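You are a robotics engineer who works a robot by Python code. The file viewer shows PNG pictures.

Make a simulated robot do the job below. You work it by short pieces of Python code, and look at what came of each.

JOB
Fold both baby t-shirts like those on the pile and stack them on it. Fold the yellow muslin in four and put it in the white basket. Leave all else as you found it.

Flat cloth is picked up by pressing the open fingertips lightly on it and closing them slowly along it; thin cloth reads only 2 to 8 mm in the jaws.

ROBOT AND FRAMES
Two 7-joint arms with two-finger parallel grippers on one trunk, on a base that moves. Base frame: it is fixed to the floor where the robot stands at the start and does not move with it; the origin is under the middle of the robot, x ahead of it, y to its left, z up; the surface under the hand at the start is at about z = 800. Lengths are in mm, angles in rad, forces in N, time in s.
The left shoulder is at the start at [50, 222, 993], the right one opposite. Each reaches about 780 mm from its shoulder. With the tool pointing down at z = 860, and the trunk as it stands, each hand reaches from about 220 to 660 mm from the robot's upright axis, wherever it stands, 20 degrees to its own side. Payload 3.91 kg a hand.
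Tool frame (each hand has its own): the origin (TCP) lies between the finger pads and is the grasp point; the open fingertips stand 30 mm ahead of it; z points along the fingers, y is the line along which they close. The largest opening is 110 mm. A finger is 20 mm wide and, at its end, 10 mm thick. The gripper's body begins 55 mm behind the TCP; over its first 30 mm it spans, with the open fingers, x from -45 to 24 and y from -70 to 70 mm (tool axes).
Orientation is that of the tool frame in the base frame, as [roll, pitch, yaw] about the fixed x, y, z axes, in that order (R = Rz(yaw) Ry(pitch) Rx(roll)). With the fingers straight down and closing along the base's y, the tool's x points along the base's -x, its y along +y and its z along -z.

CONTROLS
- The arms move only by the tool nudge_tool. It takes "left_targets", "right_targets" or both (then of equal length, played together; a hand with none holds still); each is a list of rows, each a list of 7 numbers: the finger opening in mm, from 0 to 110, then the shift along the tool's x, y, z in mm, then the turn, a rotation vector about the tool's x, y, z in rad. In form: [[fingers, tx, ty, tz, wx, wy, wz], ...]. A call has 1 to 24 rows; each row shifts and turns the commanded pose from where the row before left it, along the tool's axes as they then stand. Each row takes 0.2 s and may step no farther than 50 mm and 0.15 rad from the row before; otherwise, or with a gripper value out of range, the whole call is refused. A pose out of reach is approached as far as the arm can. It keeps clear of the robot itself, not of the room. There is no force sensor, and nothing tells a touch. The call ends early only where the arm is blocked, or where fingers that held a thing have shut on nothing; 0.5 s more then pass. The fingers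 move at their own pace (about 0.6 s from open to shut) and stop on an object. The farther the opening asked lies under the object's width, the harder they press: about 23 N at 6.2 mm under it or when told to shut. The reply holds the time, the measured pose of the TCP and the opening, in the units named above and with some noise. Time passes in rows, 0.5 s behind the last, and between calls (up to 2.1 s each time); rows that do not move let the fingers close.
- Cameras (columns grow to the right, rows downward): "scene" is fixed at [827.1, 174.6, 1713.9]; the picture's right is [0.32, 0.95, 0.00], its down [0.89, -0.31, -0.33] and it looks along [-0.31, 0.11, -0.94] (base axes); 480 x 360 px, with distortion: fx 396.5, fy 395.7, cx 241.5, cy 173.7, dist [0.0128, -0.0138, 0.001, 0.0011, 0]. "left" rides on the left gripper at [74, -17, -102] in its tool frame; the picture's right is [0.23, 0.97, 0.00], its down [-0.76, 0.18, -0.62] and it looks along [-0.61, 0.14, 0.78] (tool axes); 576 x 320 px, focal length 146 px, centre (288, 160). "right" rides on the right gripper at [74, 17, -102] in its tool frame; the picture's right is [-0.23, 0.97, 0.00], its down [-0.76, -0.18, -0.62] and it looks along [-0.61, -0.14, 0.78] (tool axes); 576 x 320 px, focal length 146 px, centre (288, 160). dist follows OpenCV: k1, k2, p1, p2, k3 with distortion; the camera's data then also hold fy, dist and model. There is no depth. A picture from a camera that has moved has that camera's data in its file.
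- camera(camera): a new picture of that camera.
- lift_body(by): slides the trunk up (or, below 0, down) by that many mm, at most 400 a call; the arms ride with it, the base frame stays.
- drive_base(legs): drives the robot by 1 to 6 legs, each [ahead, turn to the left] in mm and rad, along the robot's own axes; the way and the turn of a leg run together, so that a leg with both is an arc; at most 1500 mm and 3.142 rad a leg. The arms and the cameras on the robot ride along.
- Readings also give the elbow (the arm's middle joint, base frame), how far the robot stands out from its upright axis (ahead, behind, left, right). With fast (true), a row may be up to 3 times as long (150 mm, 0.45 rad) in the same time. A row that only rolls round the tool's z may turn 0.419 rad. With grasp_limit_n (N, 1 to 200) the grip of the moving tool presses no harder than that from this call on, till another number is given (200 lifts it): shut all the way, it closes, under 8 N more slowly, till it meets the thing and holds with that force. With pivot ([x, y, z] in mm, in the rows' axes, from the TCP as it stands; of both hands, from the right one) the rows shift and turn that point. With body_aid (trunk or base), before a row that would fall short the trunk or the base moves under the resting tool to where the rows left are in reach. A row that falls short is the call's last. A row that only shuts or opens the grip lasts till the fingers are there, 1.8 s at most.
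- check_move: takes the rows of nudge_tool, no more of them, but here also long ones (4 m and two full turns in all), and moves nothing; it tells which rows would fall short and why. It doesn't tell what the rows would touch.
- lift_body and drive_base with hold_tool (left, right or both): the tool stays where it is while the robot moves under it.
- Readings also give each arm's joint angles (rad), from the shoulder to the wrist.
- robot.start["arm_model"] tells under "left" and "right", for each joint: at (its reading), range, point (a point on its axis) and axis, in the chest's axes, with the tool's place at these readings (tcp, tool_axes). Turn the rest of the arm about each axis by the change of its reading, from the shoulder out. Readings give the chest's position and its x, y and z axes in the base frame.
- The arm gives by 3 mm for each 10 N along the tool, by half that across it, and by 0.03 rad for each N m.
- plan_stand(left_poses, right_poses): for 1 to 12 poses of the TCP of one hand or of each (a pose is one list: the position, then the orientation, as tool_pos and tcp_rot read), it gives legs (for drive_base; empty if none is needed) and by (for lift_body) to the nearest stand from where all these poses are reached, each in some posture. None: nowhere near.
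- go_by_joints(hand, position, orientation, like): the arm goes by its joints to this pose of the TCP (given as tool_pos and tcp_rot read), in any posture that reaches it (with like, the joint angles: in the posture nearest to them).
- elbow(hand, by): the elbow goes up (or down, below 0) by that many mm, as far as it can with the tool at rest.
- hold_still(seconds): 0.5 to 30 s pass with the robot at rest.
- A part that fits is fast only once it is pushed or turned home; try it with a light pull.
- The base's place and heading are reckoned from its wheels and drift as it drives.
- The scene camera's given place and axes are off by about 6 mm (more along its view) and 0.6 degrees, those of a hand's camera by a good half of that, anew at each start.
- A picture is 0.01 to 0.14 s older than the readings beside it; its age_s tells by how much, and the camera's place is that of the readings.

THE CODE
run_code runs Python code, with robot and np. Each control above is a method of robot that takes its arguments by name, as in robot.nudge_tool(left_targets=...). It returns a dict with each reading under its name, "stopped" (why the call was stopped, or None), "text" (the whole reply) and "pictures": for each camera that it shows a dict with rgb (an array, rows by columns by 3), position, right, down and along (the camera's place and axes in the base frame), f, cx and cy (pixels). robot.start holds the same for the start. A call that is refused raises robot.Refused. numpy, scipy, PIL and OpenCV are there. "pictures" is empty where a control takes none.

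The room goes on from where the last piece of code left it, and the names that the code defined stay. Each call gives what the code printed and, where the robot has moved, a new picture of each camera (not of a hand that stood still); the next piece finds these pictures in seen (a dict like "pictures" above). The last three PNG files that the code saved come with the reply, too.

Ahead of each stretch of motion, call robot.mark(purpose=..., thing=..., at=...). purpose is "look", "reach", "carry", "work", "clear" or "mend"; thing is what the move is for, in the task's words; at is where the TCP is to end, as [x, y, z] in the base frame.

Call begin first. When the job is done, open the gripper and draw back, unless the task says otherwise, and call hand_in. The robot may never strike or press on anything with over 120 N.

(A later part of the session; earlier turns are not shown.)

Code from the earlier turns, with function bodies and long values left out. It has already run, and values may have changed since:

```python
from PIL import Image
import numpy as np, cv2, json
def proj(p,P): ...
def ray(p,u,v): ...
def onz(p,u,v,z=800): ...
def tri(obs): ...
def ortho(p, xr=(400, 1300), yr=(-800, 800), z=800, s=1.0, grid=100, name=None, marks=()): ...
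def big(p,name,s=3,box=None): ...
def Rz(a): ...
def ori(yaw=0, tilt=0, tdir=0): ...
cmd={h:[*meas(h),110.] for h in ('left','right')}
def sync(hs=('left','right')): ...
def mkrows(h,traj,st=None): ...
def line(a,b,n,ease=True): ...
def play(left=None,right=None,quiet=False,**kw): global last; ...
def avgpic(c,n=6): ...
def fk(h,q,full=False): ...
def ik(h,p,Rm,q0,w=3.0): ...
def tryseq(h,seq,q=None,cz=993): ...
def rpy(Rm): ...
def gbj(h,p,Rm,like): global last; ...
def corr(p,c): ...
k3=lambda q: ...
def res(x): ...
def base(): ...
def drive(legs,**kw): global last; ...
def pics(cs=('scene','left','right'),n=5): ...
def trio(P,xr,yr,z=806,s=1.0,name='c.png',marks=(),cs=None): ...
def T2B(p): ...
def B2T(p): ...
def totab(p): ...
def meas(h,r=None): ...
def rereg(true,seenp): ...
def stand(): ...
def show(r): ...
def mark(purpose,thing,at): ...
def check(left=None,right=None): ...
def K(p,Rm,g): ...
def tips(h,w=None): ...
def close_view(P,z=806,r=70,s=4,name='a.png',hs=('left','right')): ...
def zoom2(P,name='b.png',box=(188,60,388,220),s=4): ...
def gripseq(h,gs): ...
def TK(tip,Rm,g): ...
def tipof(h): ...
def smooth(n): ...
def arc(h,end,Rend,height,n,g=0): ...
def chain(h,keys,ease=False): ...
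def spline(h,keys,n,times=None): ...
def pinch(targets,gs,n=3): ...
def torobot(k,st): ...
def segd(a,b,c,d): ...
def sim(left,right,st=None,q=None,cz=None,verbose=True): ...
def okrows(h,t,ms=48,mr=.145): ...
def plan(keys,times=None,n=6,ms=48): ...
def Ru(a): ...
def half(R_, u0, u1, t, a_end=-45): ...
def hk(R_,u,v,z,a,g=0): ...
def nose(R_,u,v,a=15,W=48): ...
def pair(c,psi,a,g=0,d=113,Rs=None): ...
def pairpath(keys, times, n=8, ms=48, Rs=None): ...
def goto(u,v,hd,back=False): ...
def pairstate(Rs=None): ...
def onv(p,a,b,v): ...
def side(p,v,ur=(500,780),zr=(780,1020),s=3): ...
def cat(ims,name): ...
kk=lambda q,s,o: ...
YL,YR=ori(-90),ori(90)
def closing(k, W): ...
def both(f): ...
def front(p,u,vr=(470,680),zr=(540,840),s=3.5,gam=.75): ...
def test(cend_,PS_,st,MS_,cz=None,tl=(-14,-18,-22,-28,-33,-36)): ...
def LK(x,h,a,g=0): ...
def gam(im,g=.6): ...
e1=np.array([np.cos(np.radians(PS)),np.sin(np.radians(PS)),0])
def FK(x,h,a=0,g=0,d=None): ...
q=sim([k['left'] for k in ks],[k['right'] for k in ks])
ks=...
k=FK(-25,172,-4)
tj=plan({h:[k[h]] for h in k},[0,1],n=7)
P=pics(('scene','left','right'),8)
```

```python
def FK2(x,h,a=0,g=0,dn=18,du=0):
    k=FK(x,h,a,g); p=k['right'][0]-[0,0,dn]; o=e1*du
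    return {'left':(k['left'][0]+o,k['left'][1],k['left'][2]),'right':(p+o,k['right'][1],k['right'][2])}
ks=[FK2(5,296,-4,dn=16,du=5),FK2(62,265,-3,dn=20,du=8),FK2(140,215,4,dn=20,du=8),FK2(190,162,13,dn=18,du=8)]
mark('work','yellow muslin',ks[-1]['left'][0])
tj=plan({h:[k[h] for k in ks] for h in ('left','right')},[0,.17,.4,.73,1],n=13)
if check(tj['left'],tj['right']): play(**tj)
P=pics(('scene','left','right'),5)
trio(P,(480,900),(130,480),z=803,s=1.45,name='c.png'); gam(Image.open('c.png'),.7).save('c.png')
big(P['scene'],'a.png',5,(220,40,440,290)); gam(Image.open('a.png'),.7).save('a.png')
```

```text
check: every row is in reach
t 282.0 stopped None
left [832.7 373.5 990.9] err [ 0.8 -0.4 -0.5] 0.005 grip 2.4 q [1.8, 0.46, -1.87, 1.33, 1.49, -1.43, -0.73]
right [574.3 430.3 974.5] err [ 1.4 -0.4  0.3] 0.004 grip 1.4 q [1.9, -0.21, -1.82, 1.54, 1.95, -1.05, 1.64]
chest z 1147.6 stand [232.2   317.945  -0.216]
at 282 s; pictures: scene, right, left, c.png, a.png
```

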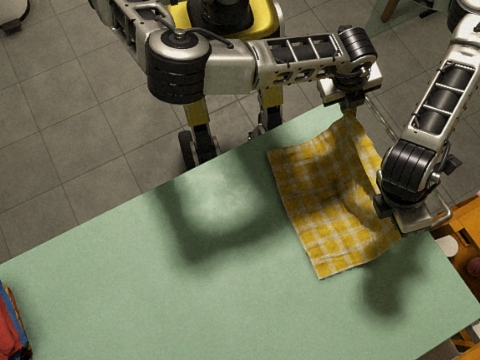

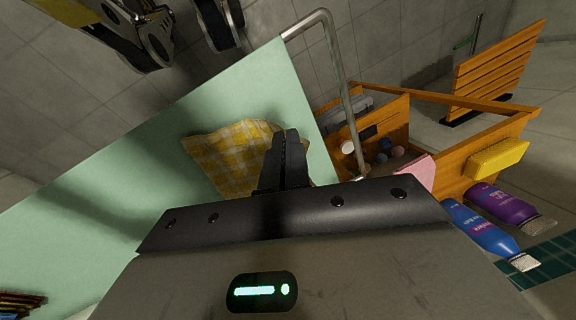

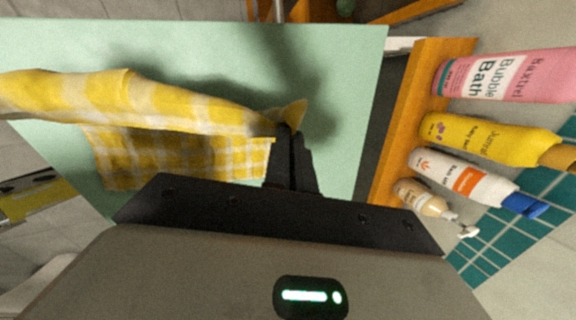

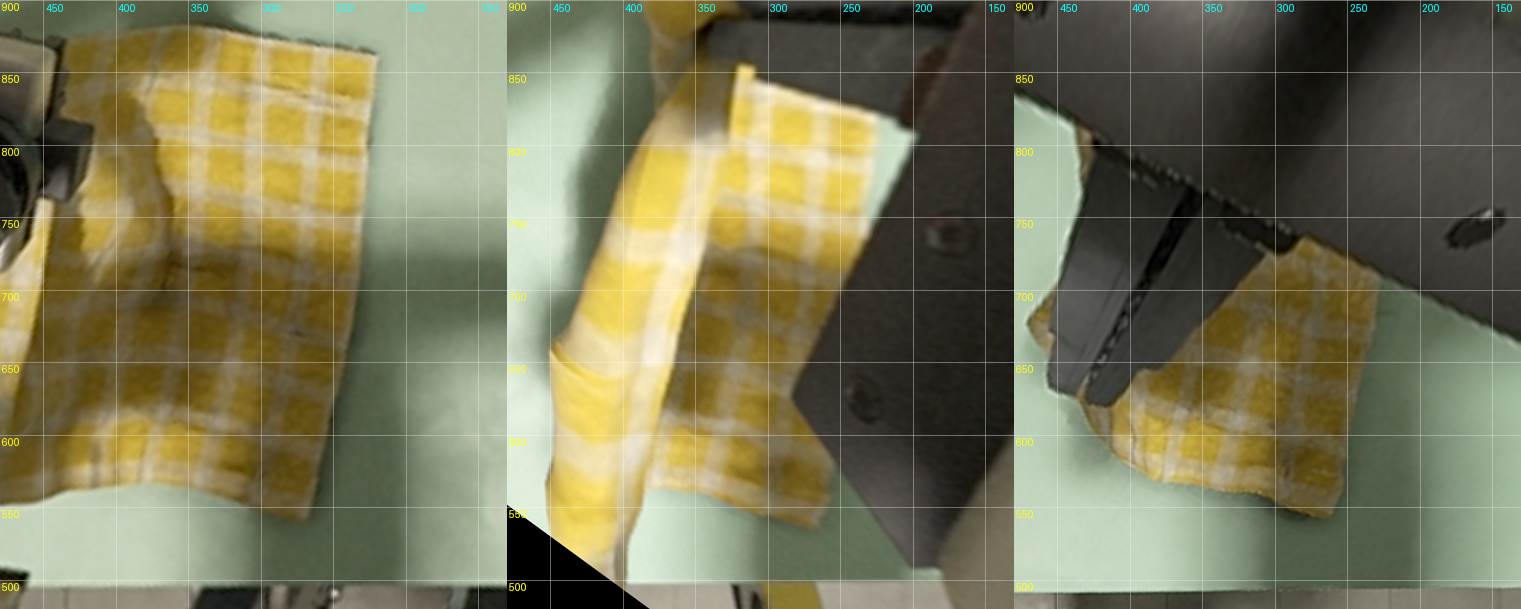

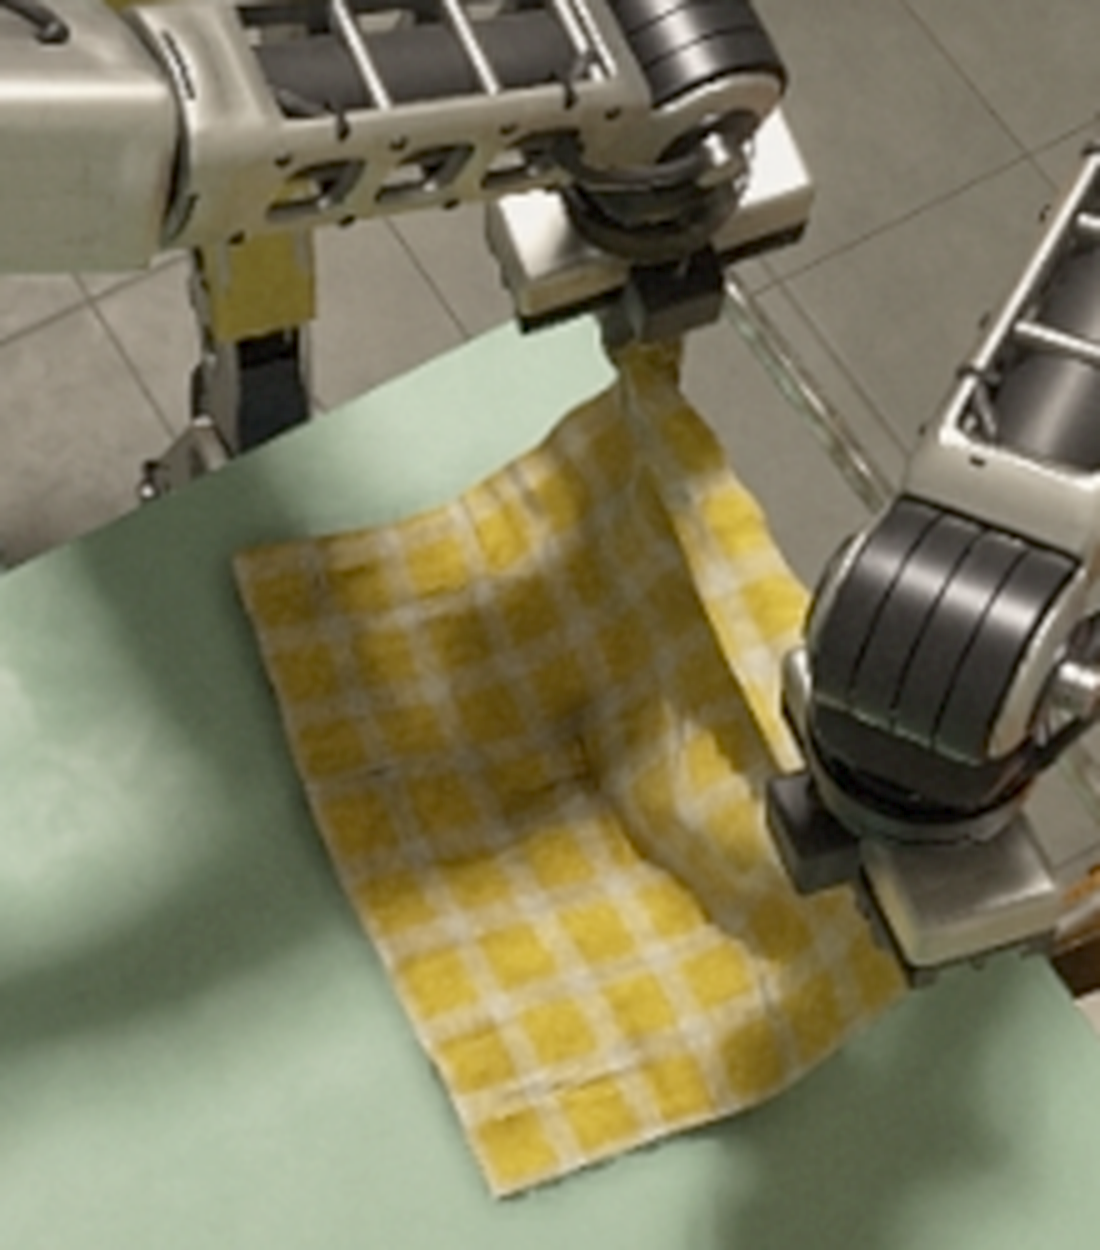

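```python
PS=-7.7; e1=np.array([np.cos(np.radians(PS)),np.sin(np.radians(PS)),0]); e2=np.array([-e1[1],e1[0],0])
Dn=np.array([541,264,801.]); Bc=np.array([862,221,801.])
def KL(x,h,a=0,t=14,g=0,y=-48): return TK(Bc+e1*y+e2*x+[0,0,h],Rz(np.radians(PS))@Ru(a)@ori(-90,t,0),g)
def KR(x,h,a=0,t=-3,g=0,y=1): return TK(Dn+e1*y+e2*x+[0,0,h],Rz(np.radians(PS))@Ru(a)@ori(0,t,0),g)
keys={'left':[KL(112,148,9),KL(55,103,4,13),KL(18,50,0,11),KL(6,10,0,10)],'right':[KR(124,133,12),KR(72,92,13),KR(39,45,14),KR(28,9,15)]}
mark('work','yellow muslin',keys['left'][-1][0])
tj=plan(keys,[0,.25,.55,.8,1],n=13)
if check(tj['left'],tj['right']): play(**tj)
P=pics(('scene','left','right'),5)
trio(P,(480,900),(150,460),z=805,s=1.65,name='c.png'); gam(Image.open('c.png'),.7).save('c.png')
big(P['scene'],'a.png',6,(230,90,420,290)); gam(Image.open('a.png'),.7).save('a.png')
```

```text
check: every row is in reach
t 285.5 stopped None
left [810.7 233.2 840.9] err [ 0.7 -0.9  0.4] 0.004 grip 2.4 q [1.45, 0.07, -1.82, 0.88, 1.5, -1.18, -0.63]
right [547.9 282.6 839.7] err [ 1.7 -1.1  0.8] 0.005 grip 1.4 q [1.72, 0.18, -2.15, 1.93, 1.56, -0.74, 1.61]
chest z 1147.5 stand [232.2   317.945  -0.216]
at 285 s; pictures: scene, right, left, c.png, a.png
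```

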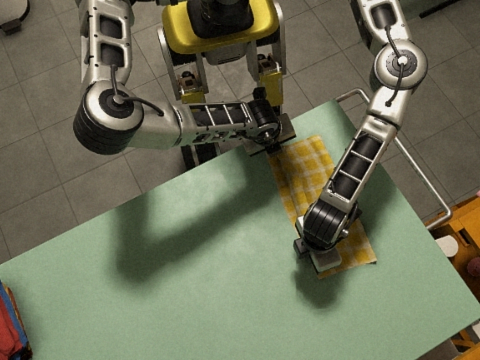

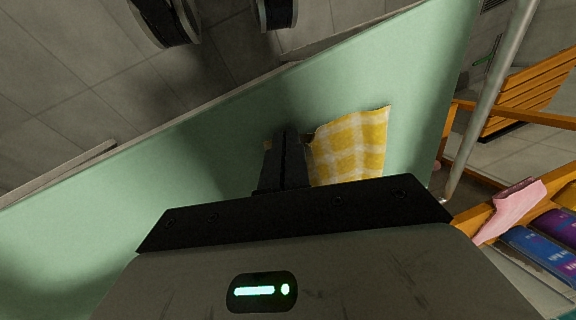

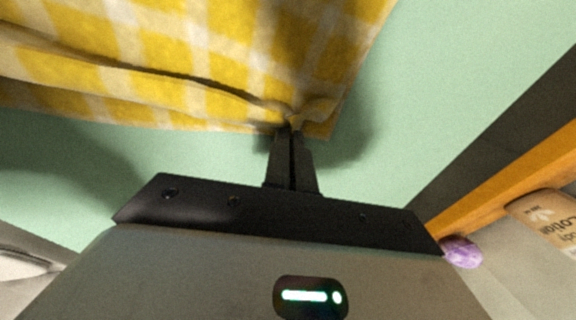

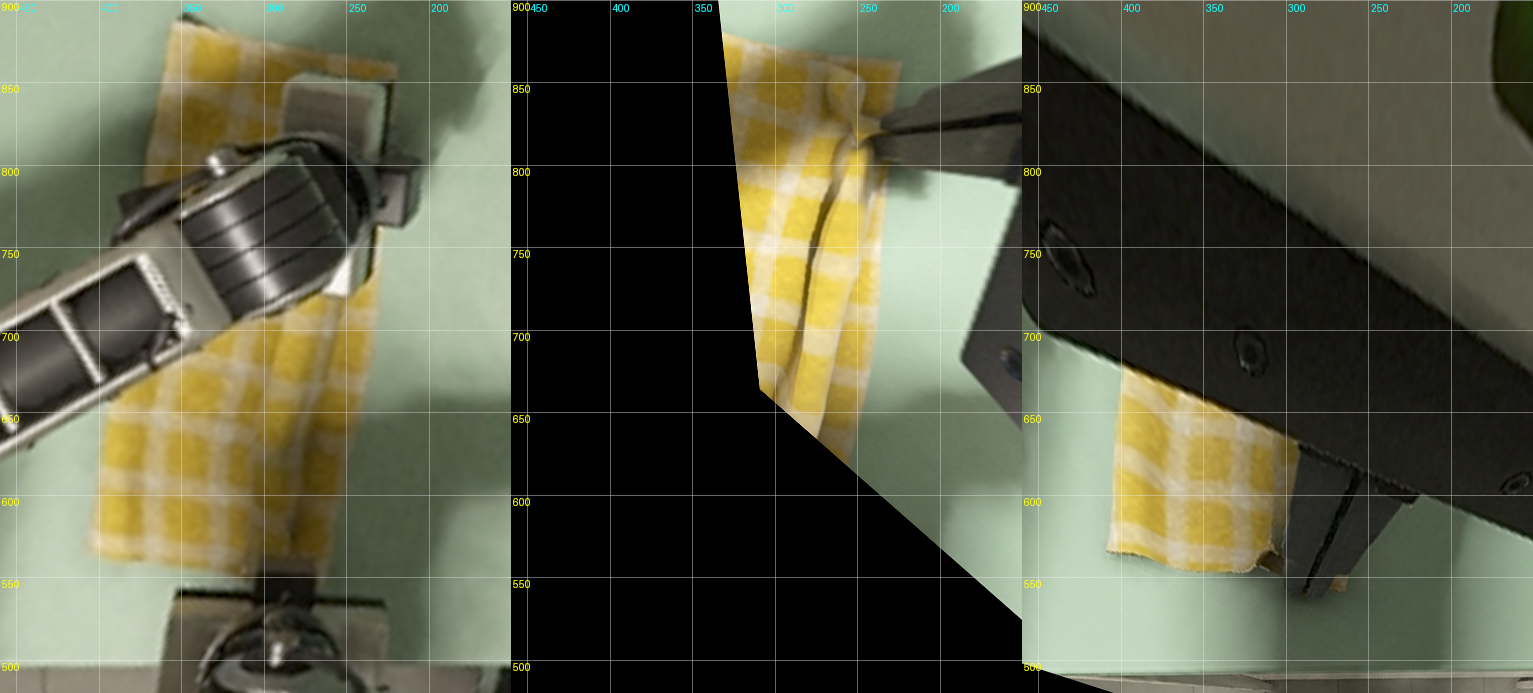

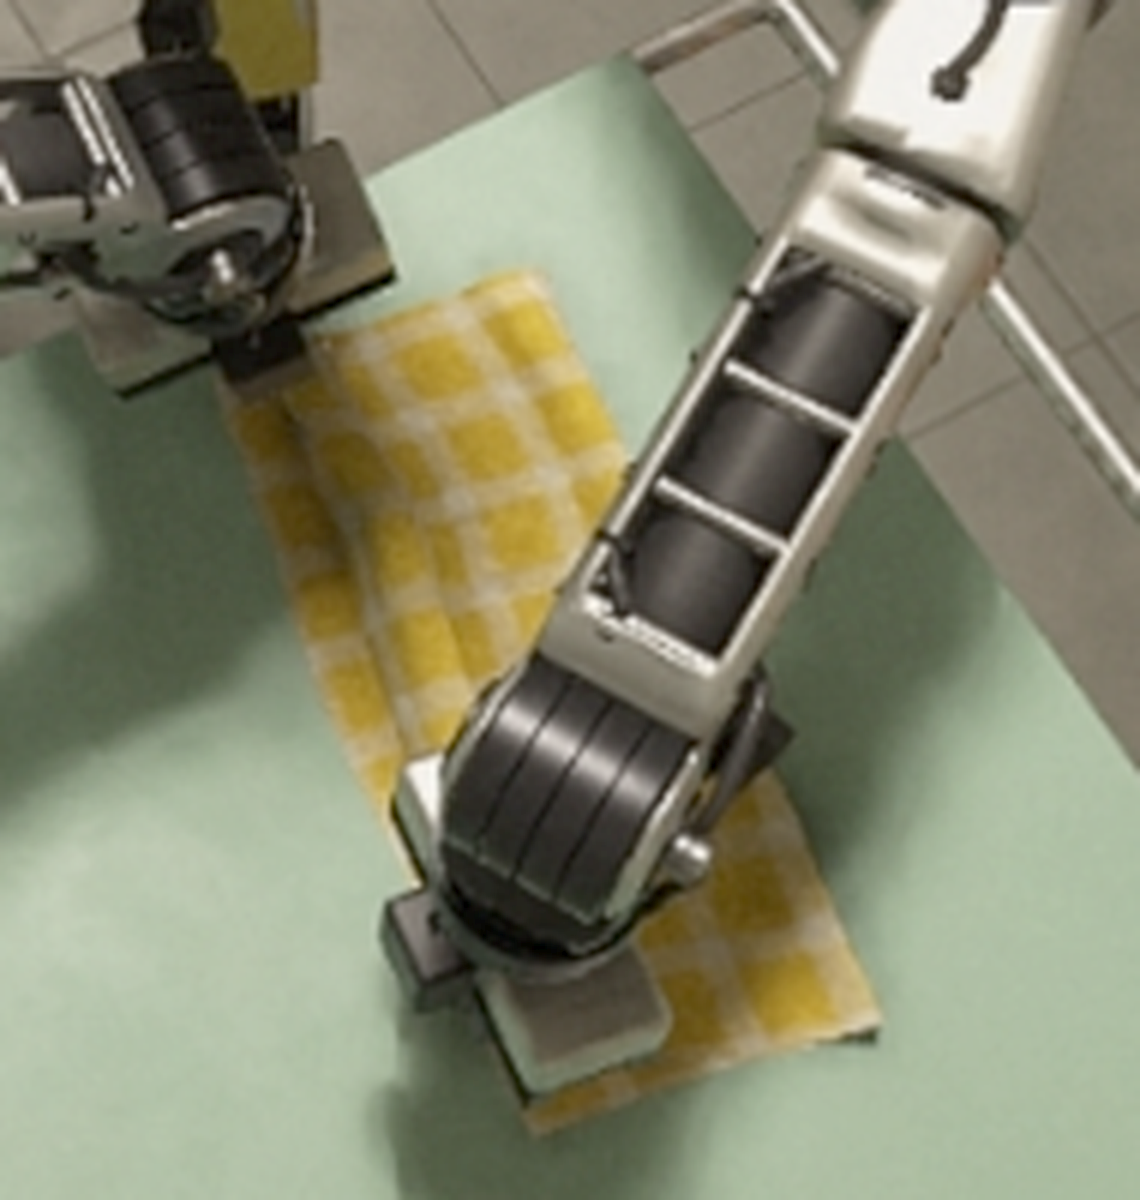

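```python
mark('clear','yellow muslin',(770,300,930))
L=chain('left',[(KL(5,10,0,9,16,-42),1),(KL(4,10,0,8,28,-33),1),(KL(-4,10,0,7,30,8),3),(KL(-6,22,0,7,30,20),1)])
Rr=chain('right',[(KR(27,9,12),2),(KR(24,8.5,8,-2,16),1),(KR(17,8,4,-1,26),1),(KR(-22,8,2,0,26),2)])
L2=[KL(20,65,0,6,34,0),KL(95,110,-3,3,38,-85)]
R2=[TK(Dn+e2*-32+[0,0,30],ori(PS+8),30),TK(Dn+e1*45+e2*-25+[0,0,85],ori(PS+45),36)]
sv={h:list(cmd[h]) for h in cmd}; cmd['left']=list(L[-1]); cmd['right']=list(Rr[-1])
tj=plan({'left':L2,'right':R2},[0,.35,1],n=7)
for h in cmd: cmd[h]=sv[h]
L+=tj['left']; Rr+=tj['right']; print(len(L),len(Rr))
if check(L,Rr): play(left=L,right=Rr)
P=pics(('scene','left','right'),6)
trio(P,(480,920),(170,460),z=805,s=1.7,name='c.png'); gam(Image.open('c.png'),.7).save('c.png')
big(P['scene'],'a.png',6,(230,90,420,300)); gam(Image.open('a.png'),.7).save('a.png')
```

```text
16 16
check: left hand would fall short: row 4, 5, 6 (row 4: the arm is stretched; short by 9.0 mm and 0.0 rad; another posture of the arm reaches the last pose; with body_aid the robot looks for a place from which the rows are in reach)
at 285 s; pictures: scene, c.png, a.png
```

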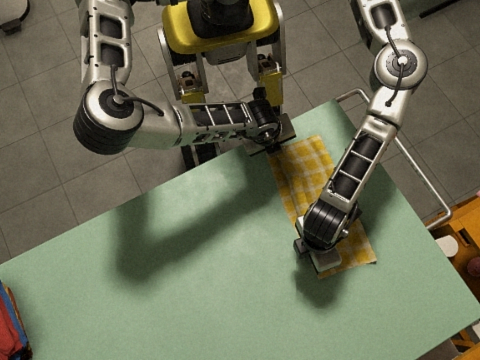

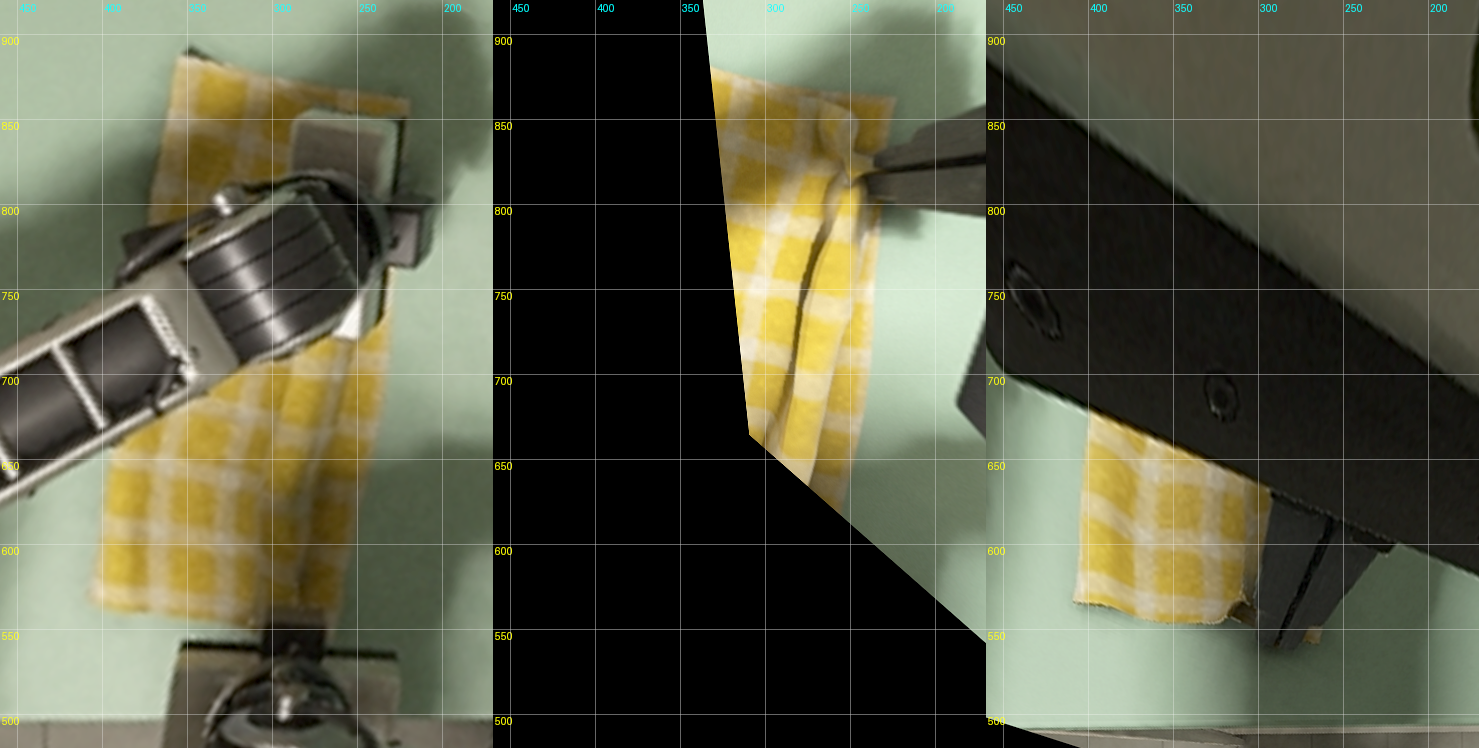

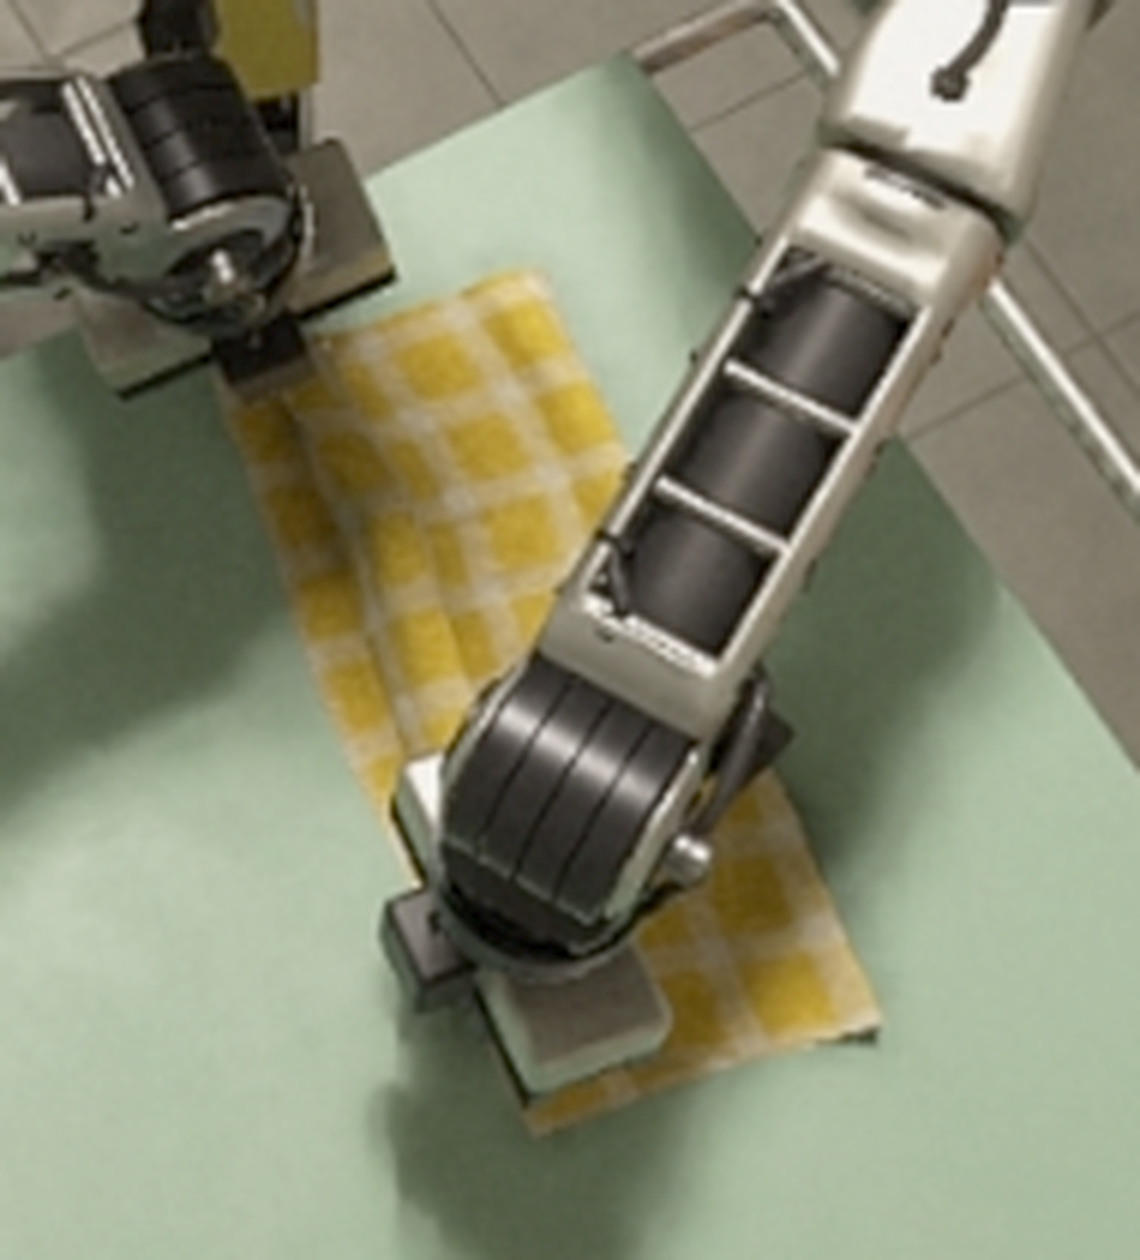

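```python
L=chain('left',[(KL(5,11,0,12,16,-42),1),(KL(4,12,0,14,28,-33),1),(KL(-2,14.5,0,19,30,8),3),(KL(-2,28,0,20,30,16),1)])
Rr=chain('right',[(KR(27,9,12),2),(KR(24,8.5,8,-2,16),1),(KR(17,8,4,-1,26),1),(KR(-22,8,2,0,26),2)])
L2=[KL(25,70,0,16,34,-5),KL(95,110,-3,5,38,-85)]
sv={h:list(cmd[h]) for h in cmd}; cmd['left']=list(L[-1]); cmd['right']=list(Rr[-1])
tj=plan({'left':L2,'right':R2},[0,.35,1],n=7)
for h in cmd: cmd[h]=sv[h]
L+=tj['left']; Rr+=tj['right']; print(len(L),len(Rr))
if check(L,Rr): play(left=L,right=Rr)
P=pics(('scene','left','right'),6)
trio(P,(480,920),(170,460),z=805,s=1.7,name='c.png'); gam(Image.open('c.png'),.7).save('c.png')
big(P['scene'],'a.png',6,(230,90,420,300)); gam(Image.open('a.png'),.7).save('a.png')
```

```text
16 16
check: every row is in reach
t 289.1 stopped None
left [788.7 327.7 941.7] err [ 0.6 -0.7  0.9] 0.008 grip 37.1 q [1.66, 0.47, -1.77, 1.36, 1.64, -1.34, -0.62]
right [583.3 233.1 917.4] err [ 1.  -0.1  1.4] 0.004 grip 35.3 q [1.92, 0.21, -2.06, 1.88, 1.8, -1.09, 0.67]
chest z 1145.7 stand [232.2   317.945  -0.216]
at 289 s; pictures: scene, right, left, c.png, a.png
```

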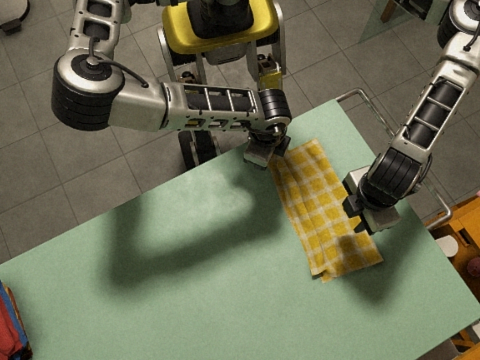

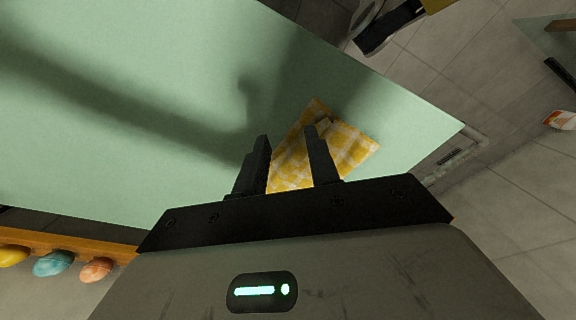

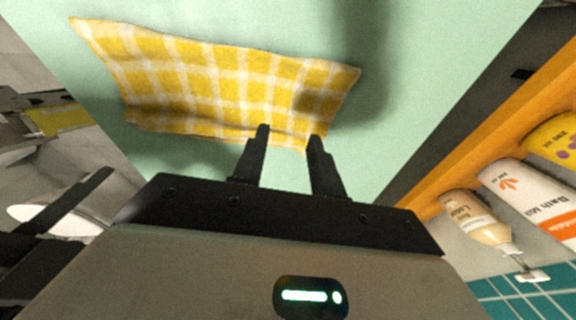

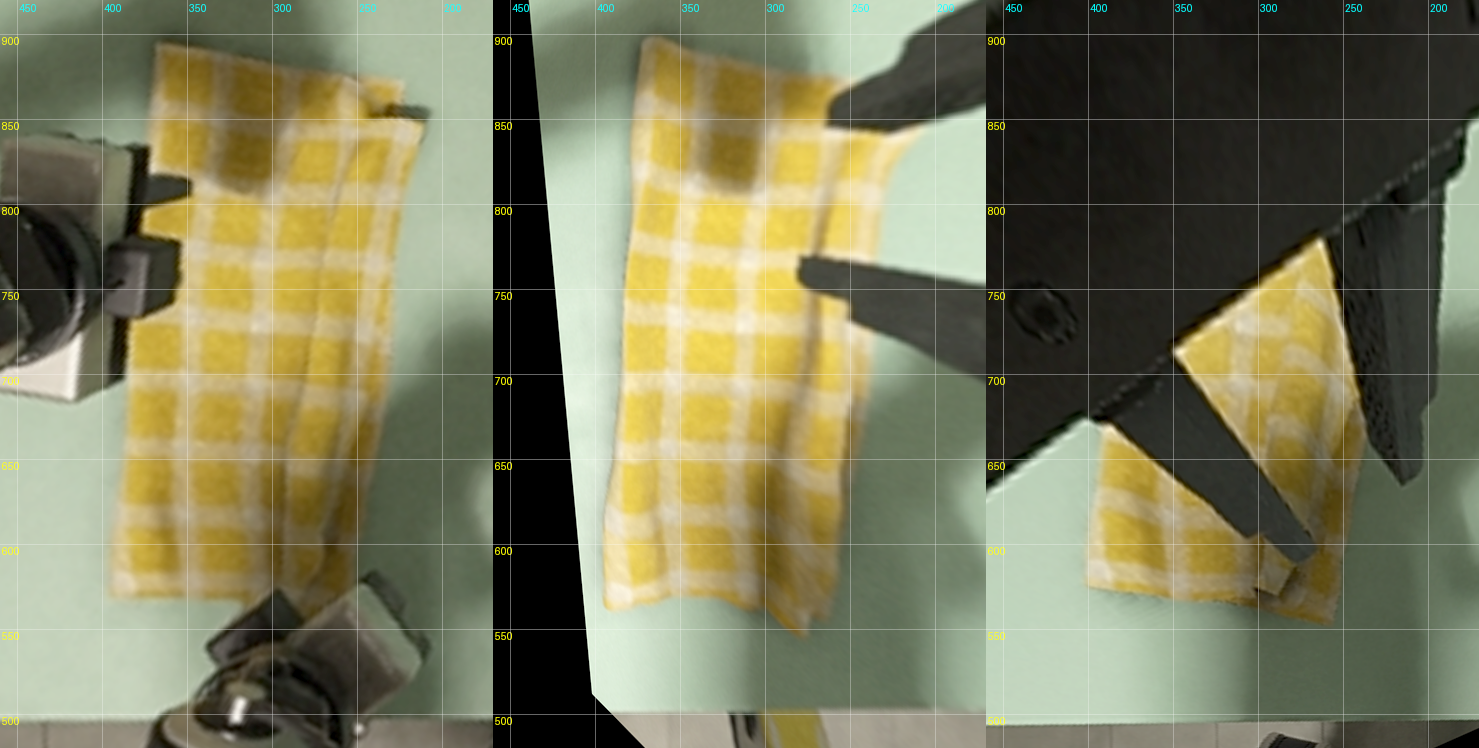

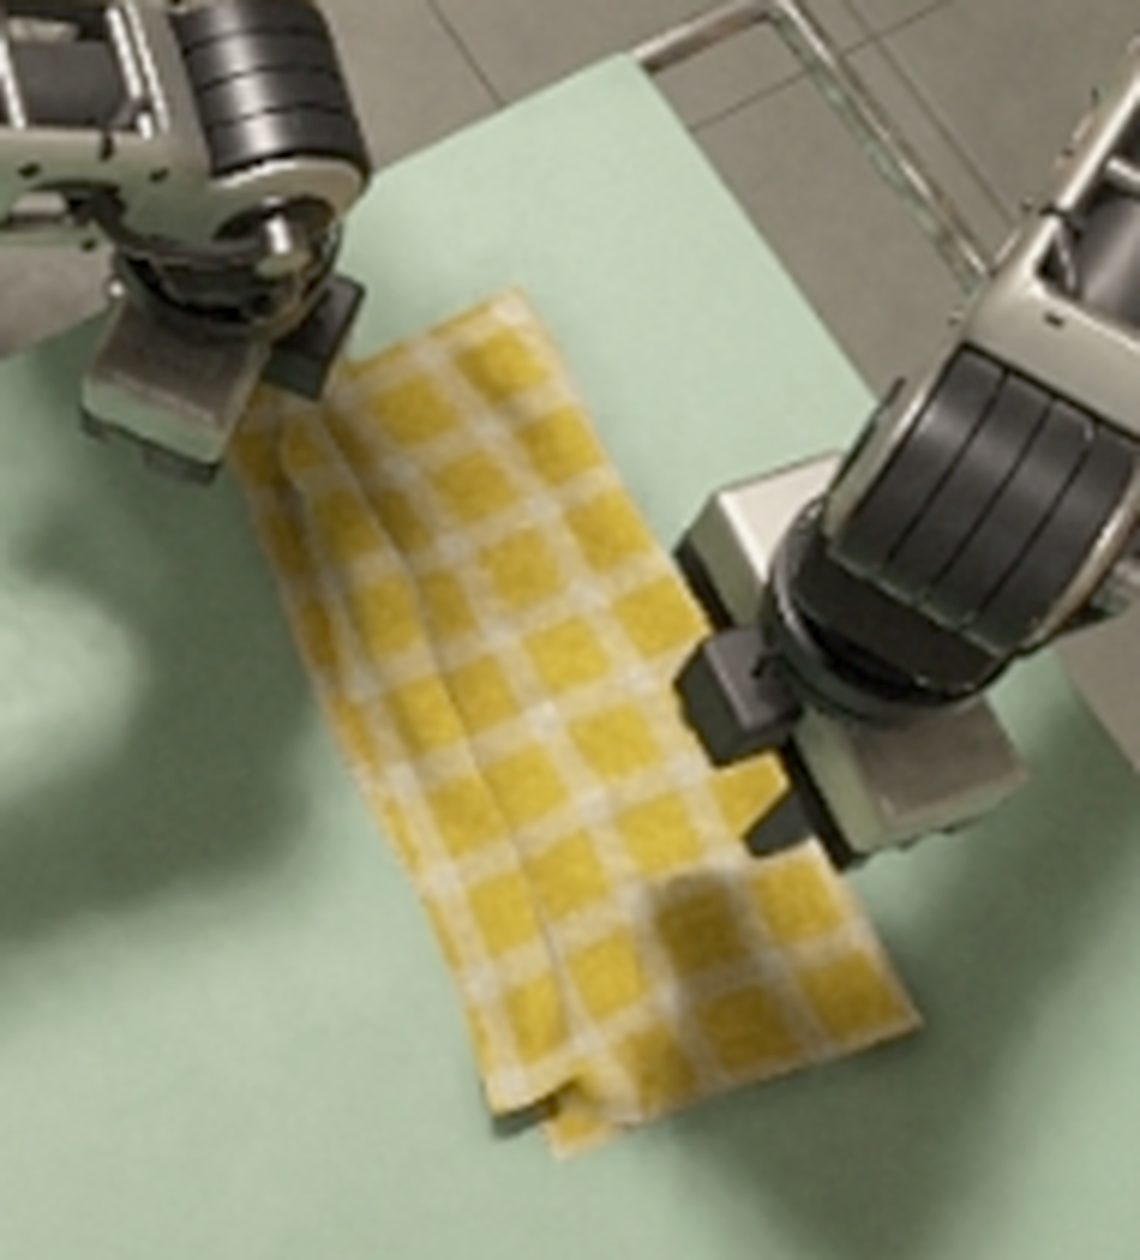

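```python
P=pics(('scene','left','right'),10)
big(P['right'],'a.png',10,(280,85,390,175))
big(P['left'],'b.png',5,(50,0,380,180))
big(P['scene'],'c.png',14,(295,240,360,295))
```

```text
at 289 s; pictures: a.png, b.png, c.png
```

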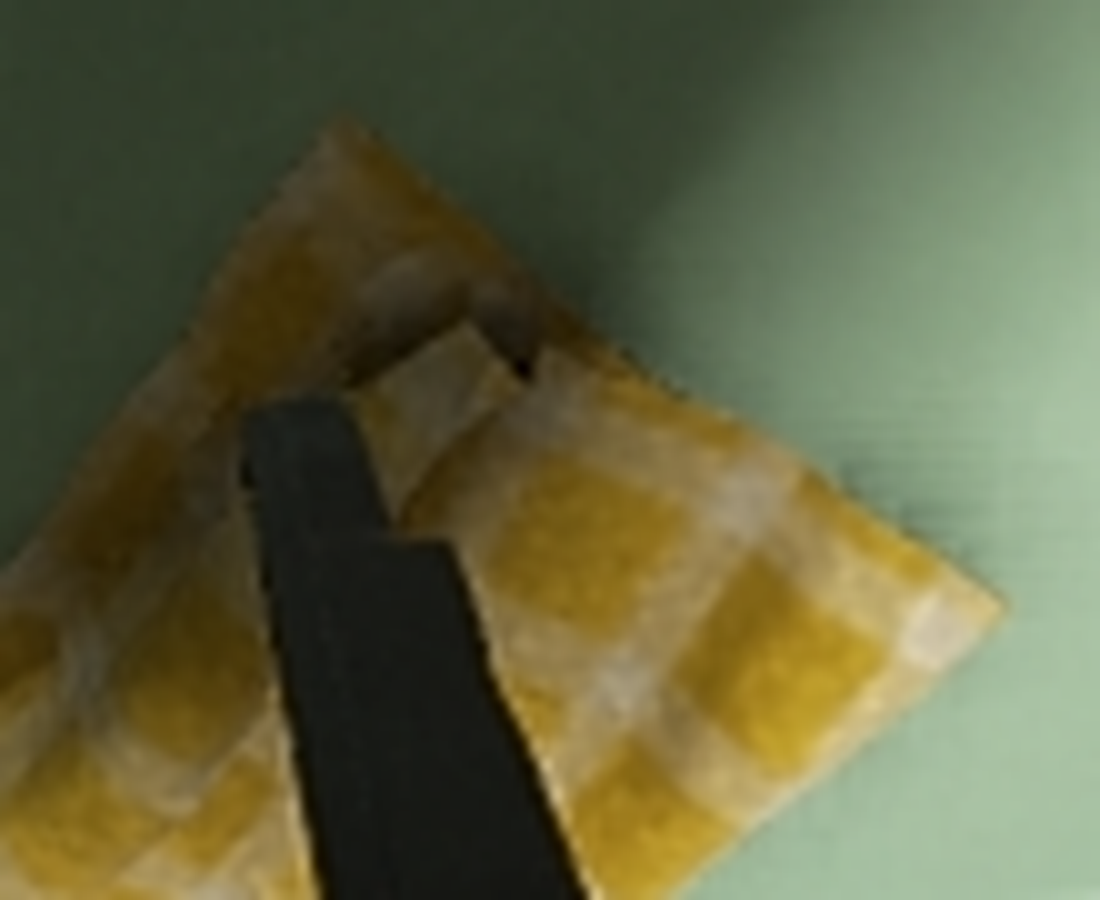

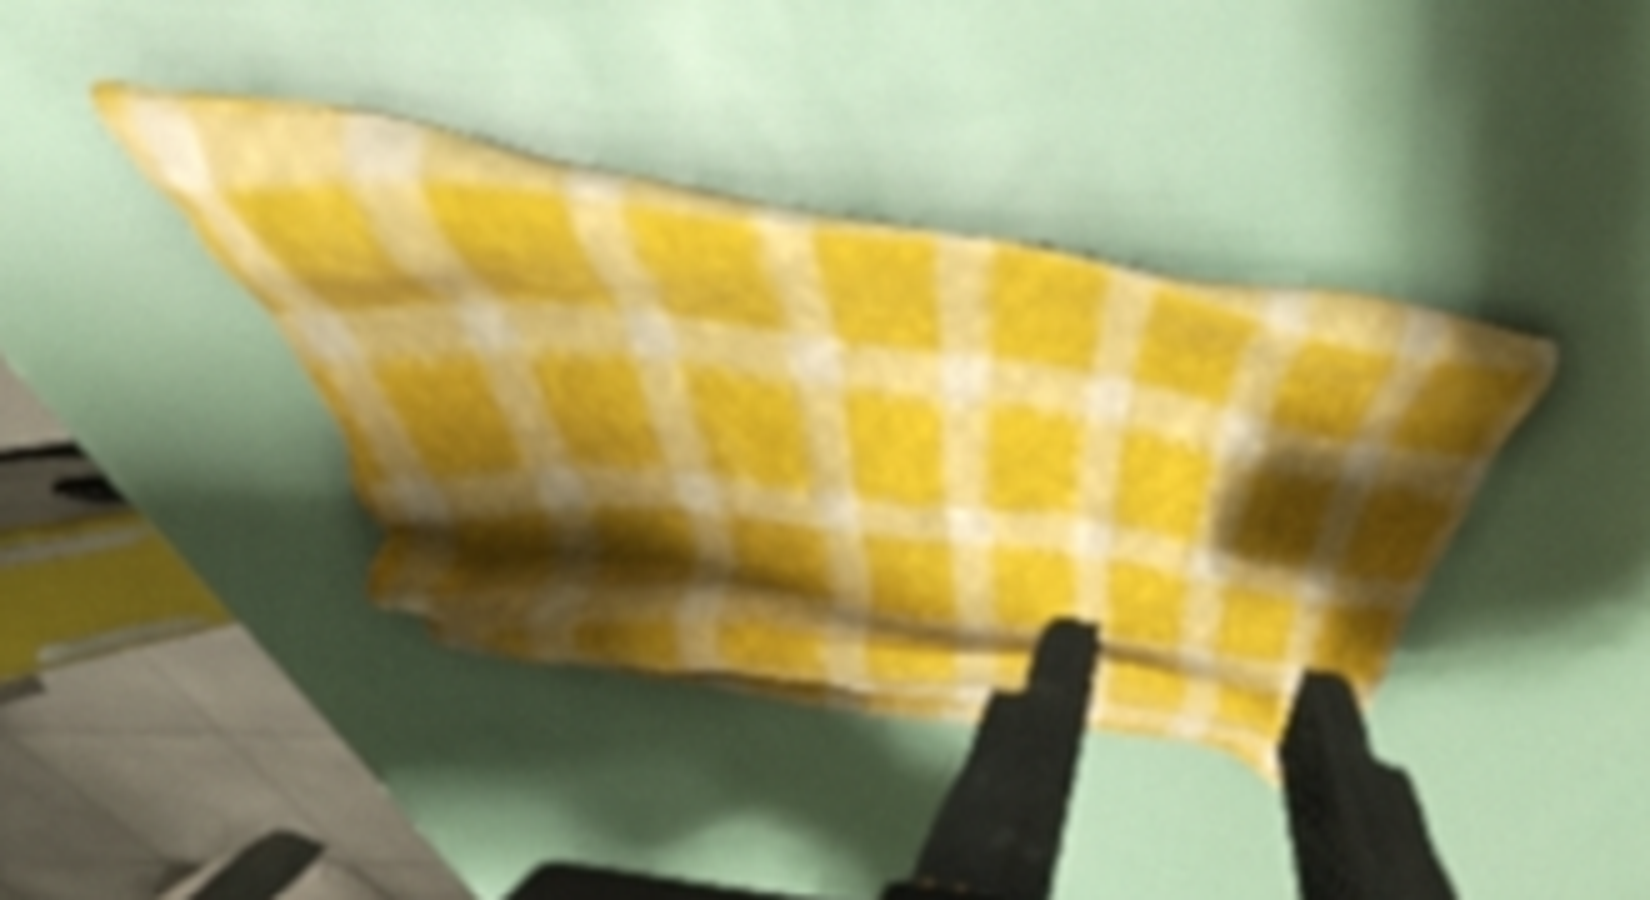

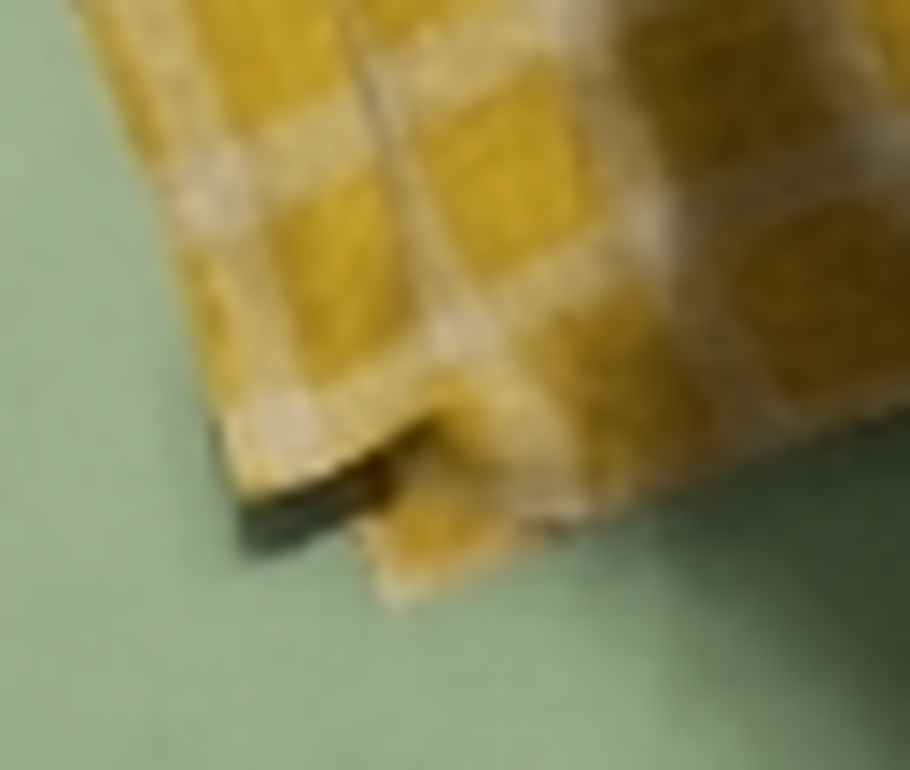

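```python
PS=-7.0; A_=Rz(np.radians(PS)); e1=A_[:,0]; e2=A_[:,1]
QS=(Ru(-4)@YL,Ru(4)@YR)
mo=np.array([712.5,238.5,0]); mf=np.array([734.5,384.5,0]); em=(mf-mo)/np.linalg.norm(mf-mo)
pL=mo+em*124; pR=mo+em*22; print(pL,pR)
QL,QR=A_@QS[0],A_@QS[1]
keys={'left':[TK(pL+[12,6,872],QL,40),TK(pL+[0,0,826],QL,40),TK(pL+[0,0,801],QL,40)],
      'right':[TK(pR+[-45,-28,866],A_@Ru(3)@ori(82),40),TK(pR+[0,-3,826],QR,40),TK(pR+[0,0,801],QR,40)]}
tj=plan(keys,[0,.45,.78,1],n=10)
mark('reach','yellow muslin',pL+[0,0,831])
sim(tj['left'][1::2],tj['right'][1::2])
if check(tj['left'],tj['right']): play(**tj)
P=pics(('scene','left','right'),6)
trio(P,(540,920),(190,440),z=805,s=2,name='c.png',marks=tips('left')+tips('right')); gam(Image.open('c.png'),.7).save('c.png')
```

```text
[730.97634739 361.11575995   0.        ] [715.77806163 260.25440902   0.        ]
0  l e0.0/0.000 q[1.66, 0.53, -1.77, 1.43, 1.64, -1.34, -0.6] r e0.0/0.000 q[1.88, 0.2, -2.05, 1.8, 1.8, -1.1, 0.48] d 205
1  l e0.0/0.000 q[1.65, 0.6, -1.79, 1.51, 1.64, -1.33, -0.58] r e0.0/0.000 q[1.83, 0.19, -2.03, 1.68, 1.81, -1.12, 0.18] d 184
2  l e0.0/0.000 q[1.62, 0.64, -1.8, 1.56, 1.64, -1.31, -0.57] r e0.0/0.000 q[1.76, 0.16, -2.01, 1.52, 1.81, -1.14, -0.19] d 168
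3  l e0.0/0.000 q[1.58, 0.64, -1.82, 1.58, 1.61, -1.26, -0.54] r e0.0/0.000 q[1.68, 0.09, -1.99, 1.32, 1.82, -1.15, -0.43] d 141
4  l e0.0/0.000 q[1.53, 0.62, -1.84, 1.57, 1.57, -1.22, -0.52] r e0.0/0.000 q[1.6, -0.0, -1.99, 1.15, 1.82, -1.15, -0.57] d 119
5  l e0.0/0.000 q[1.5, 0.61, -1.85, 1.55, 1.55, -1.19, -0.53] r e0.0/0.000 q[1.56, -0.02, -2.0, 1.12, 1.8, -1.12, -0.58] d 116
6  l e0.0/0.000 q[1.48, 0.6, -1.86, 1.54, 1.54, -1.17, -0.53] r e0.0/0.000 q[1.54, -0.03, -2.01, 1.1, 1.8, -1.11, -0.59] d 115
check: every row is in reach
t 292.3 stopped None
left [731.8 362.3 831.9] err [ 0.6 -0.9  1. ] 0.004 grip 40.2 q [1.47, 0.6, -1.84, 1.54, 1.53, -1.18, -0.53]
right [716.9 257.7 832.9] err [ 1.4 -0.5  2. ] 0.008 grip 38.1 q [1.54, -0.01, -2.0, 1.12, 1.77, -1.12, -0.57]
chest z 1148.6 stand [232.2   317.945  -0.216]
at 292 s; pictures: scene, right, left, c.png
```

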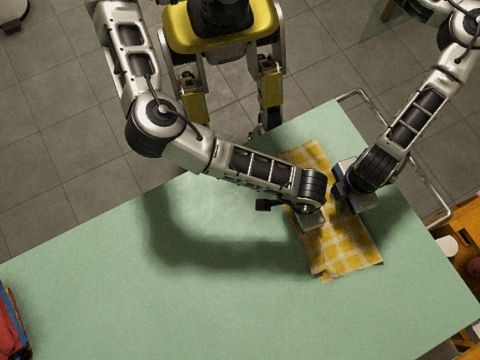

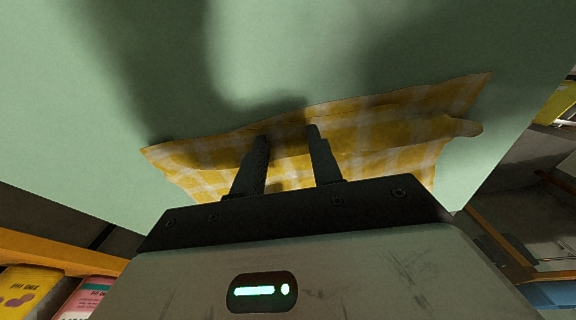

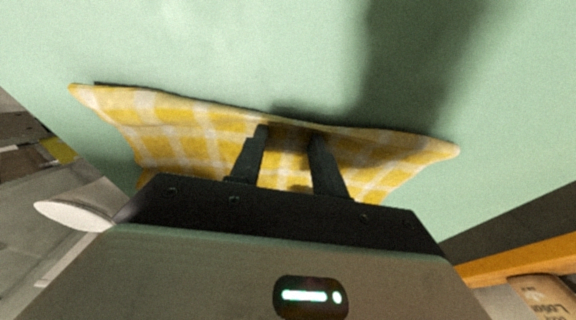

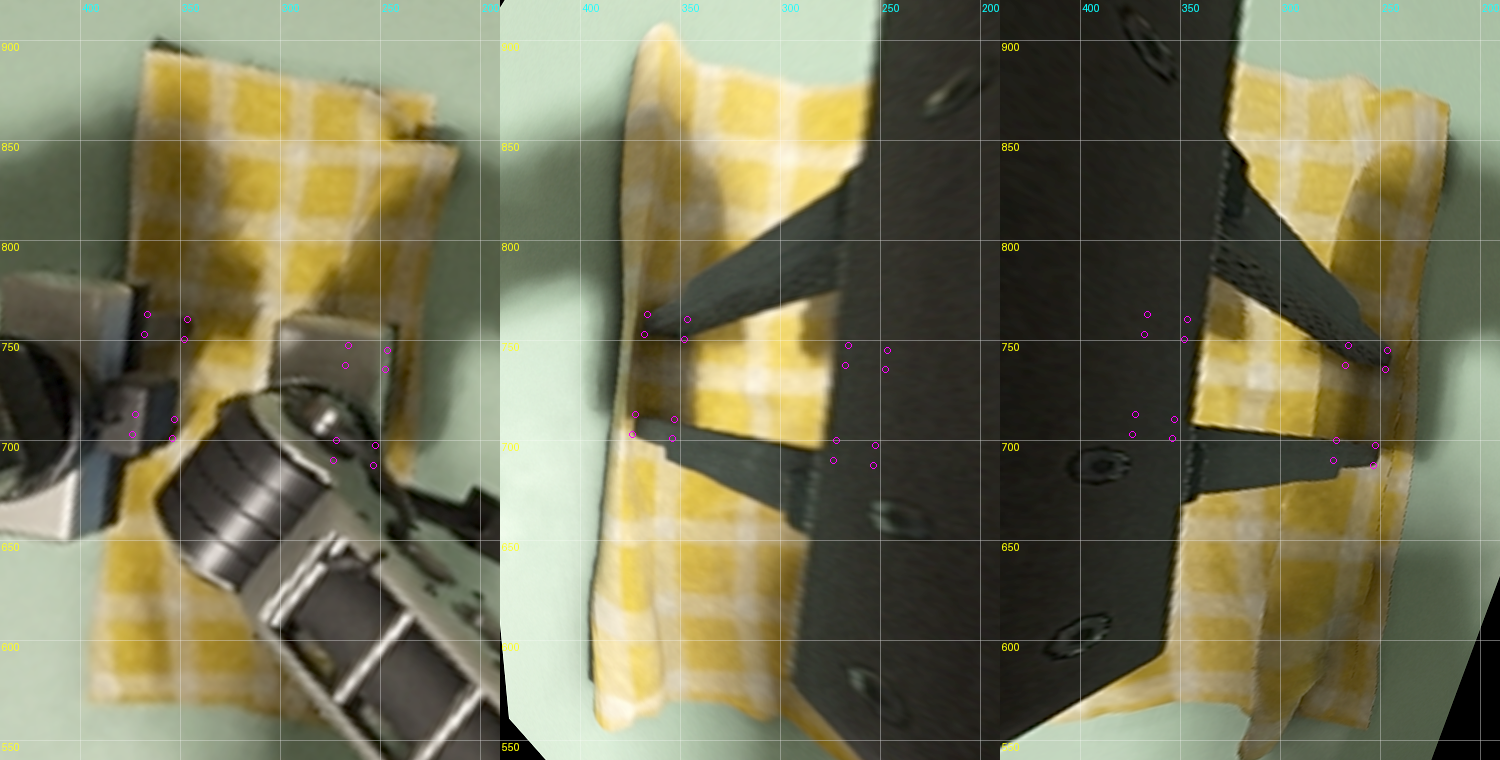

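```python
ws=(32,24,16,0)
play(left=[TK(pL+[0,0,800.3],QL,w) for w in ws],right=[TK(pR+[0,0,800.8],QR,w) for w in ws])
P=pics(('scene','left','right'),6)
trio(P,(540,920),(190,440),z=805,s=2,name='c.png'); gam(Image.open('c.png'),.7).save('c.png')
zoom2(P,'a.png',box=(138,40,438,220),s=3); gam(Image.open('a.png'),.7).save('a.png')
```

```text
t 299.3 stopped None
left [731.5 362.5 831.7] err [ 0.2 -0.7  1.5] 0.003 grip 1.8 q [1.47, 0.6, -1.84, 1.54, 1.53, -1.18, -0.52]
right [716.5 257.6 833.1] err [ 1.  -0.6  2.4] 0.006 grip 2.1 q [1.54, -0.01, -1.99, 1.12, 1.77, -1.12, -0.57]
chest z 1148.5 stand [232.2   317.945  -0.216]
at 299 s; pictures: scene, right, left, c.png, a.png
```

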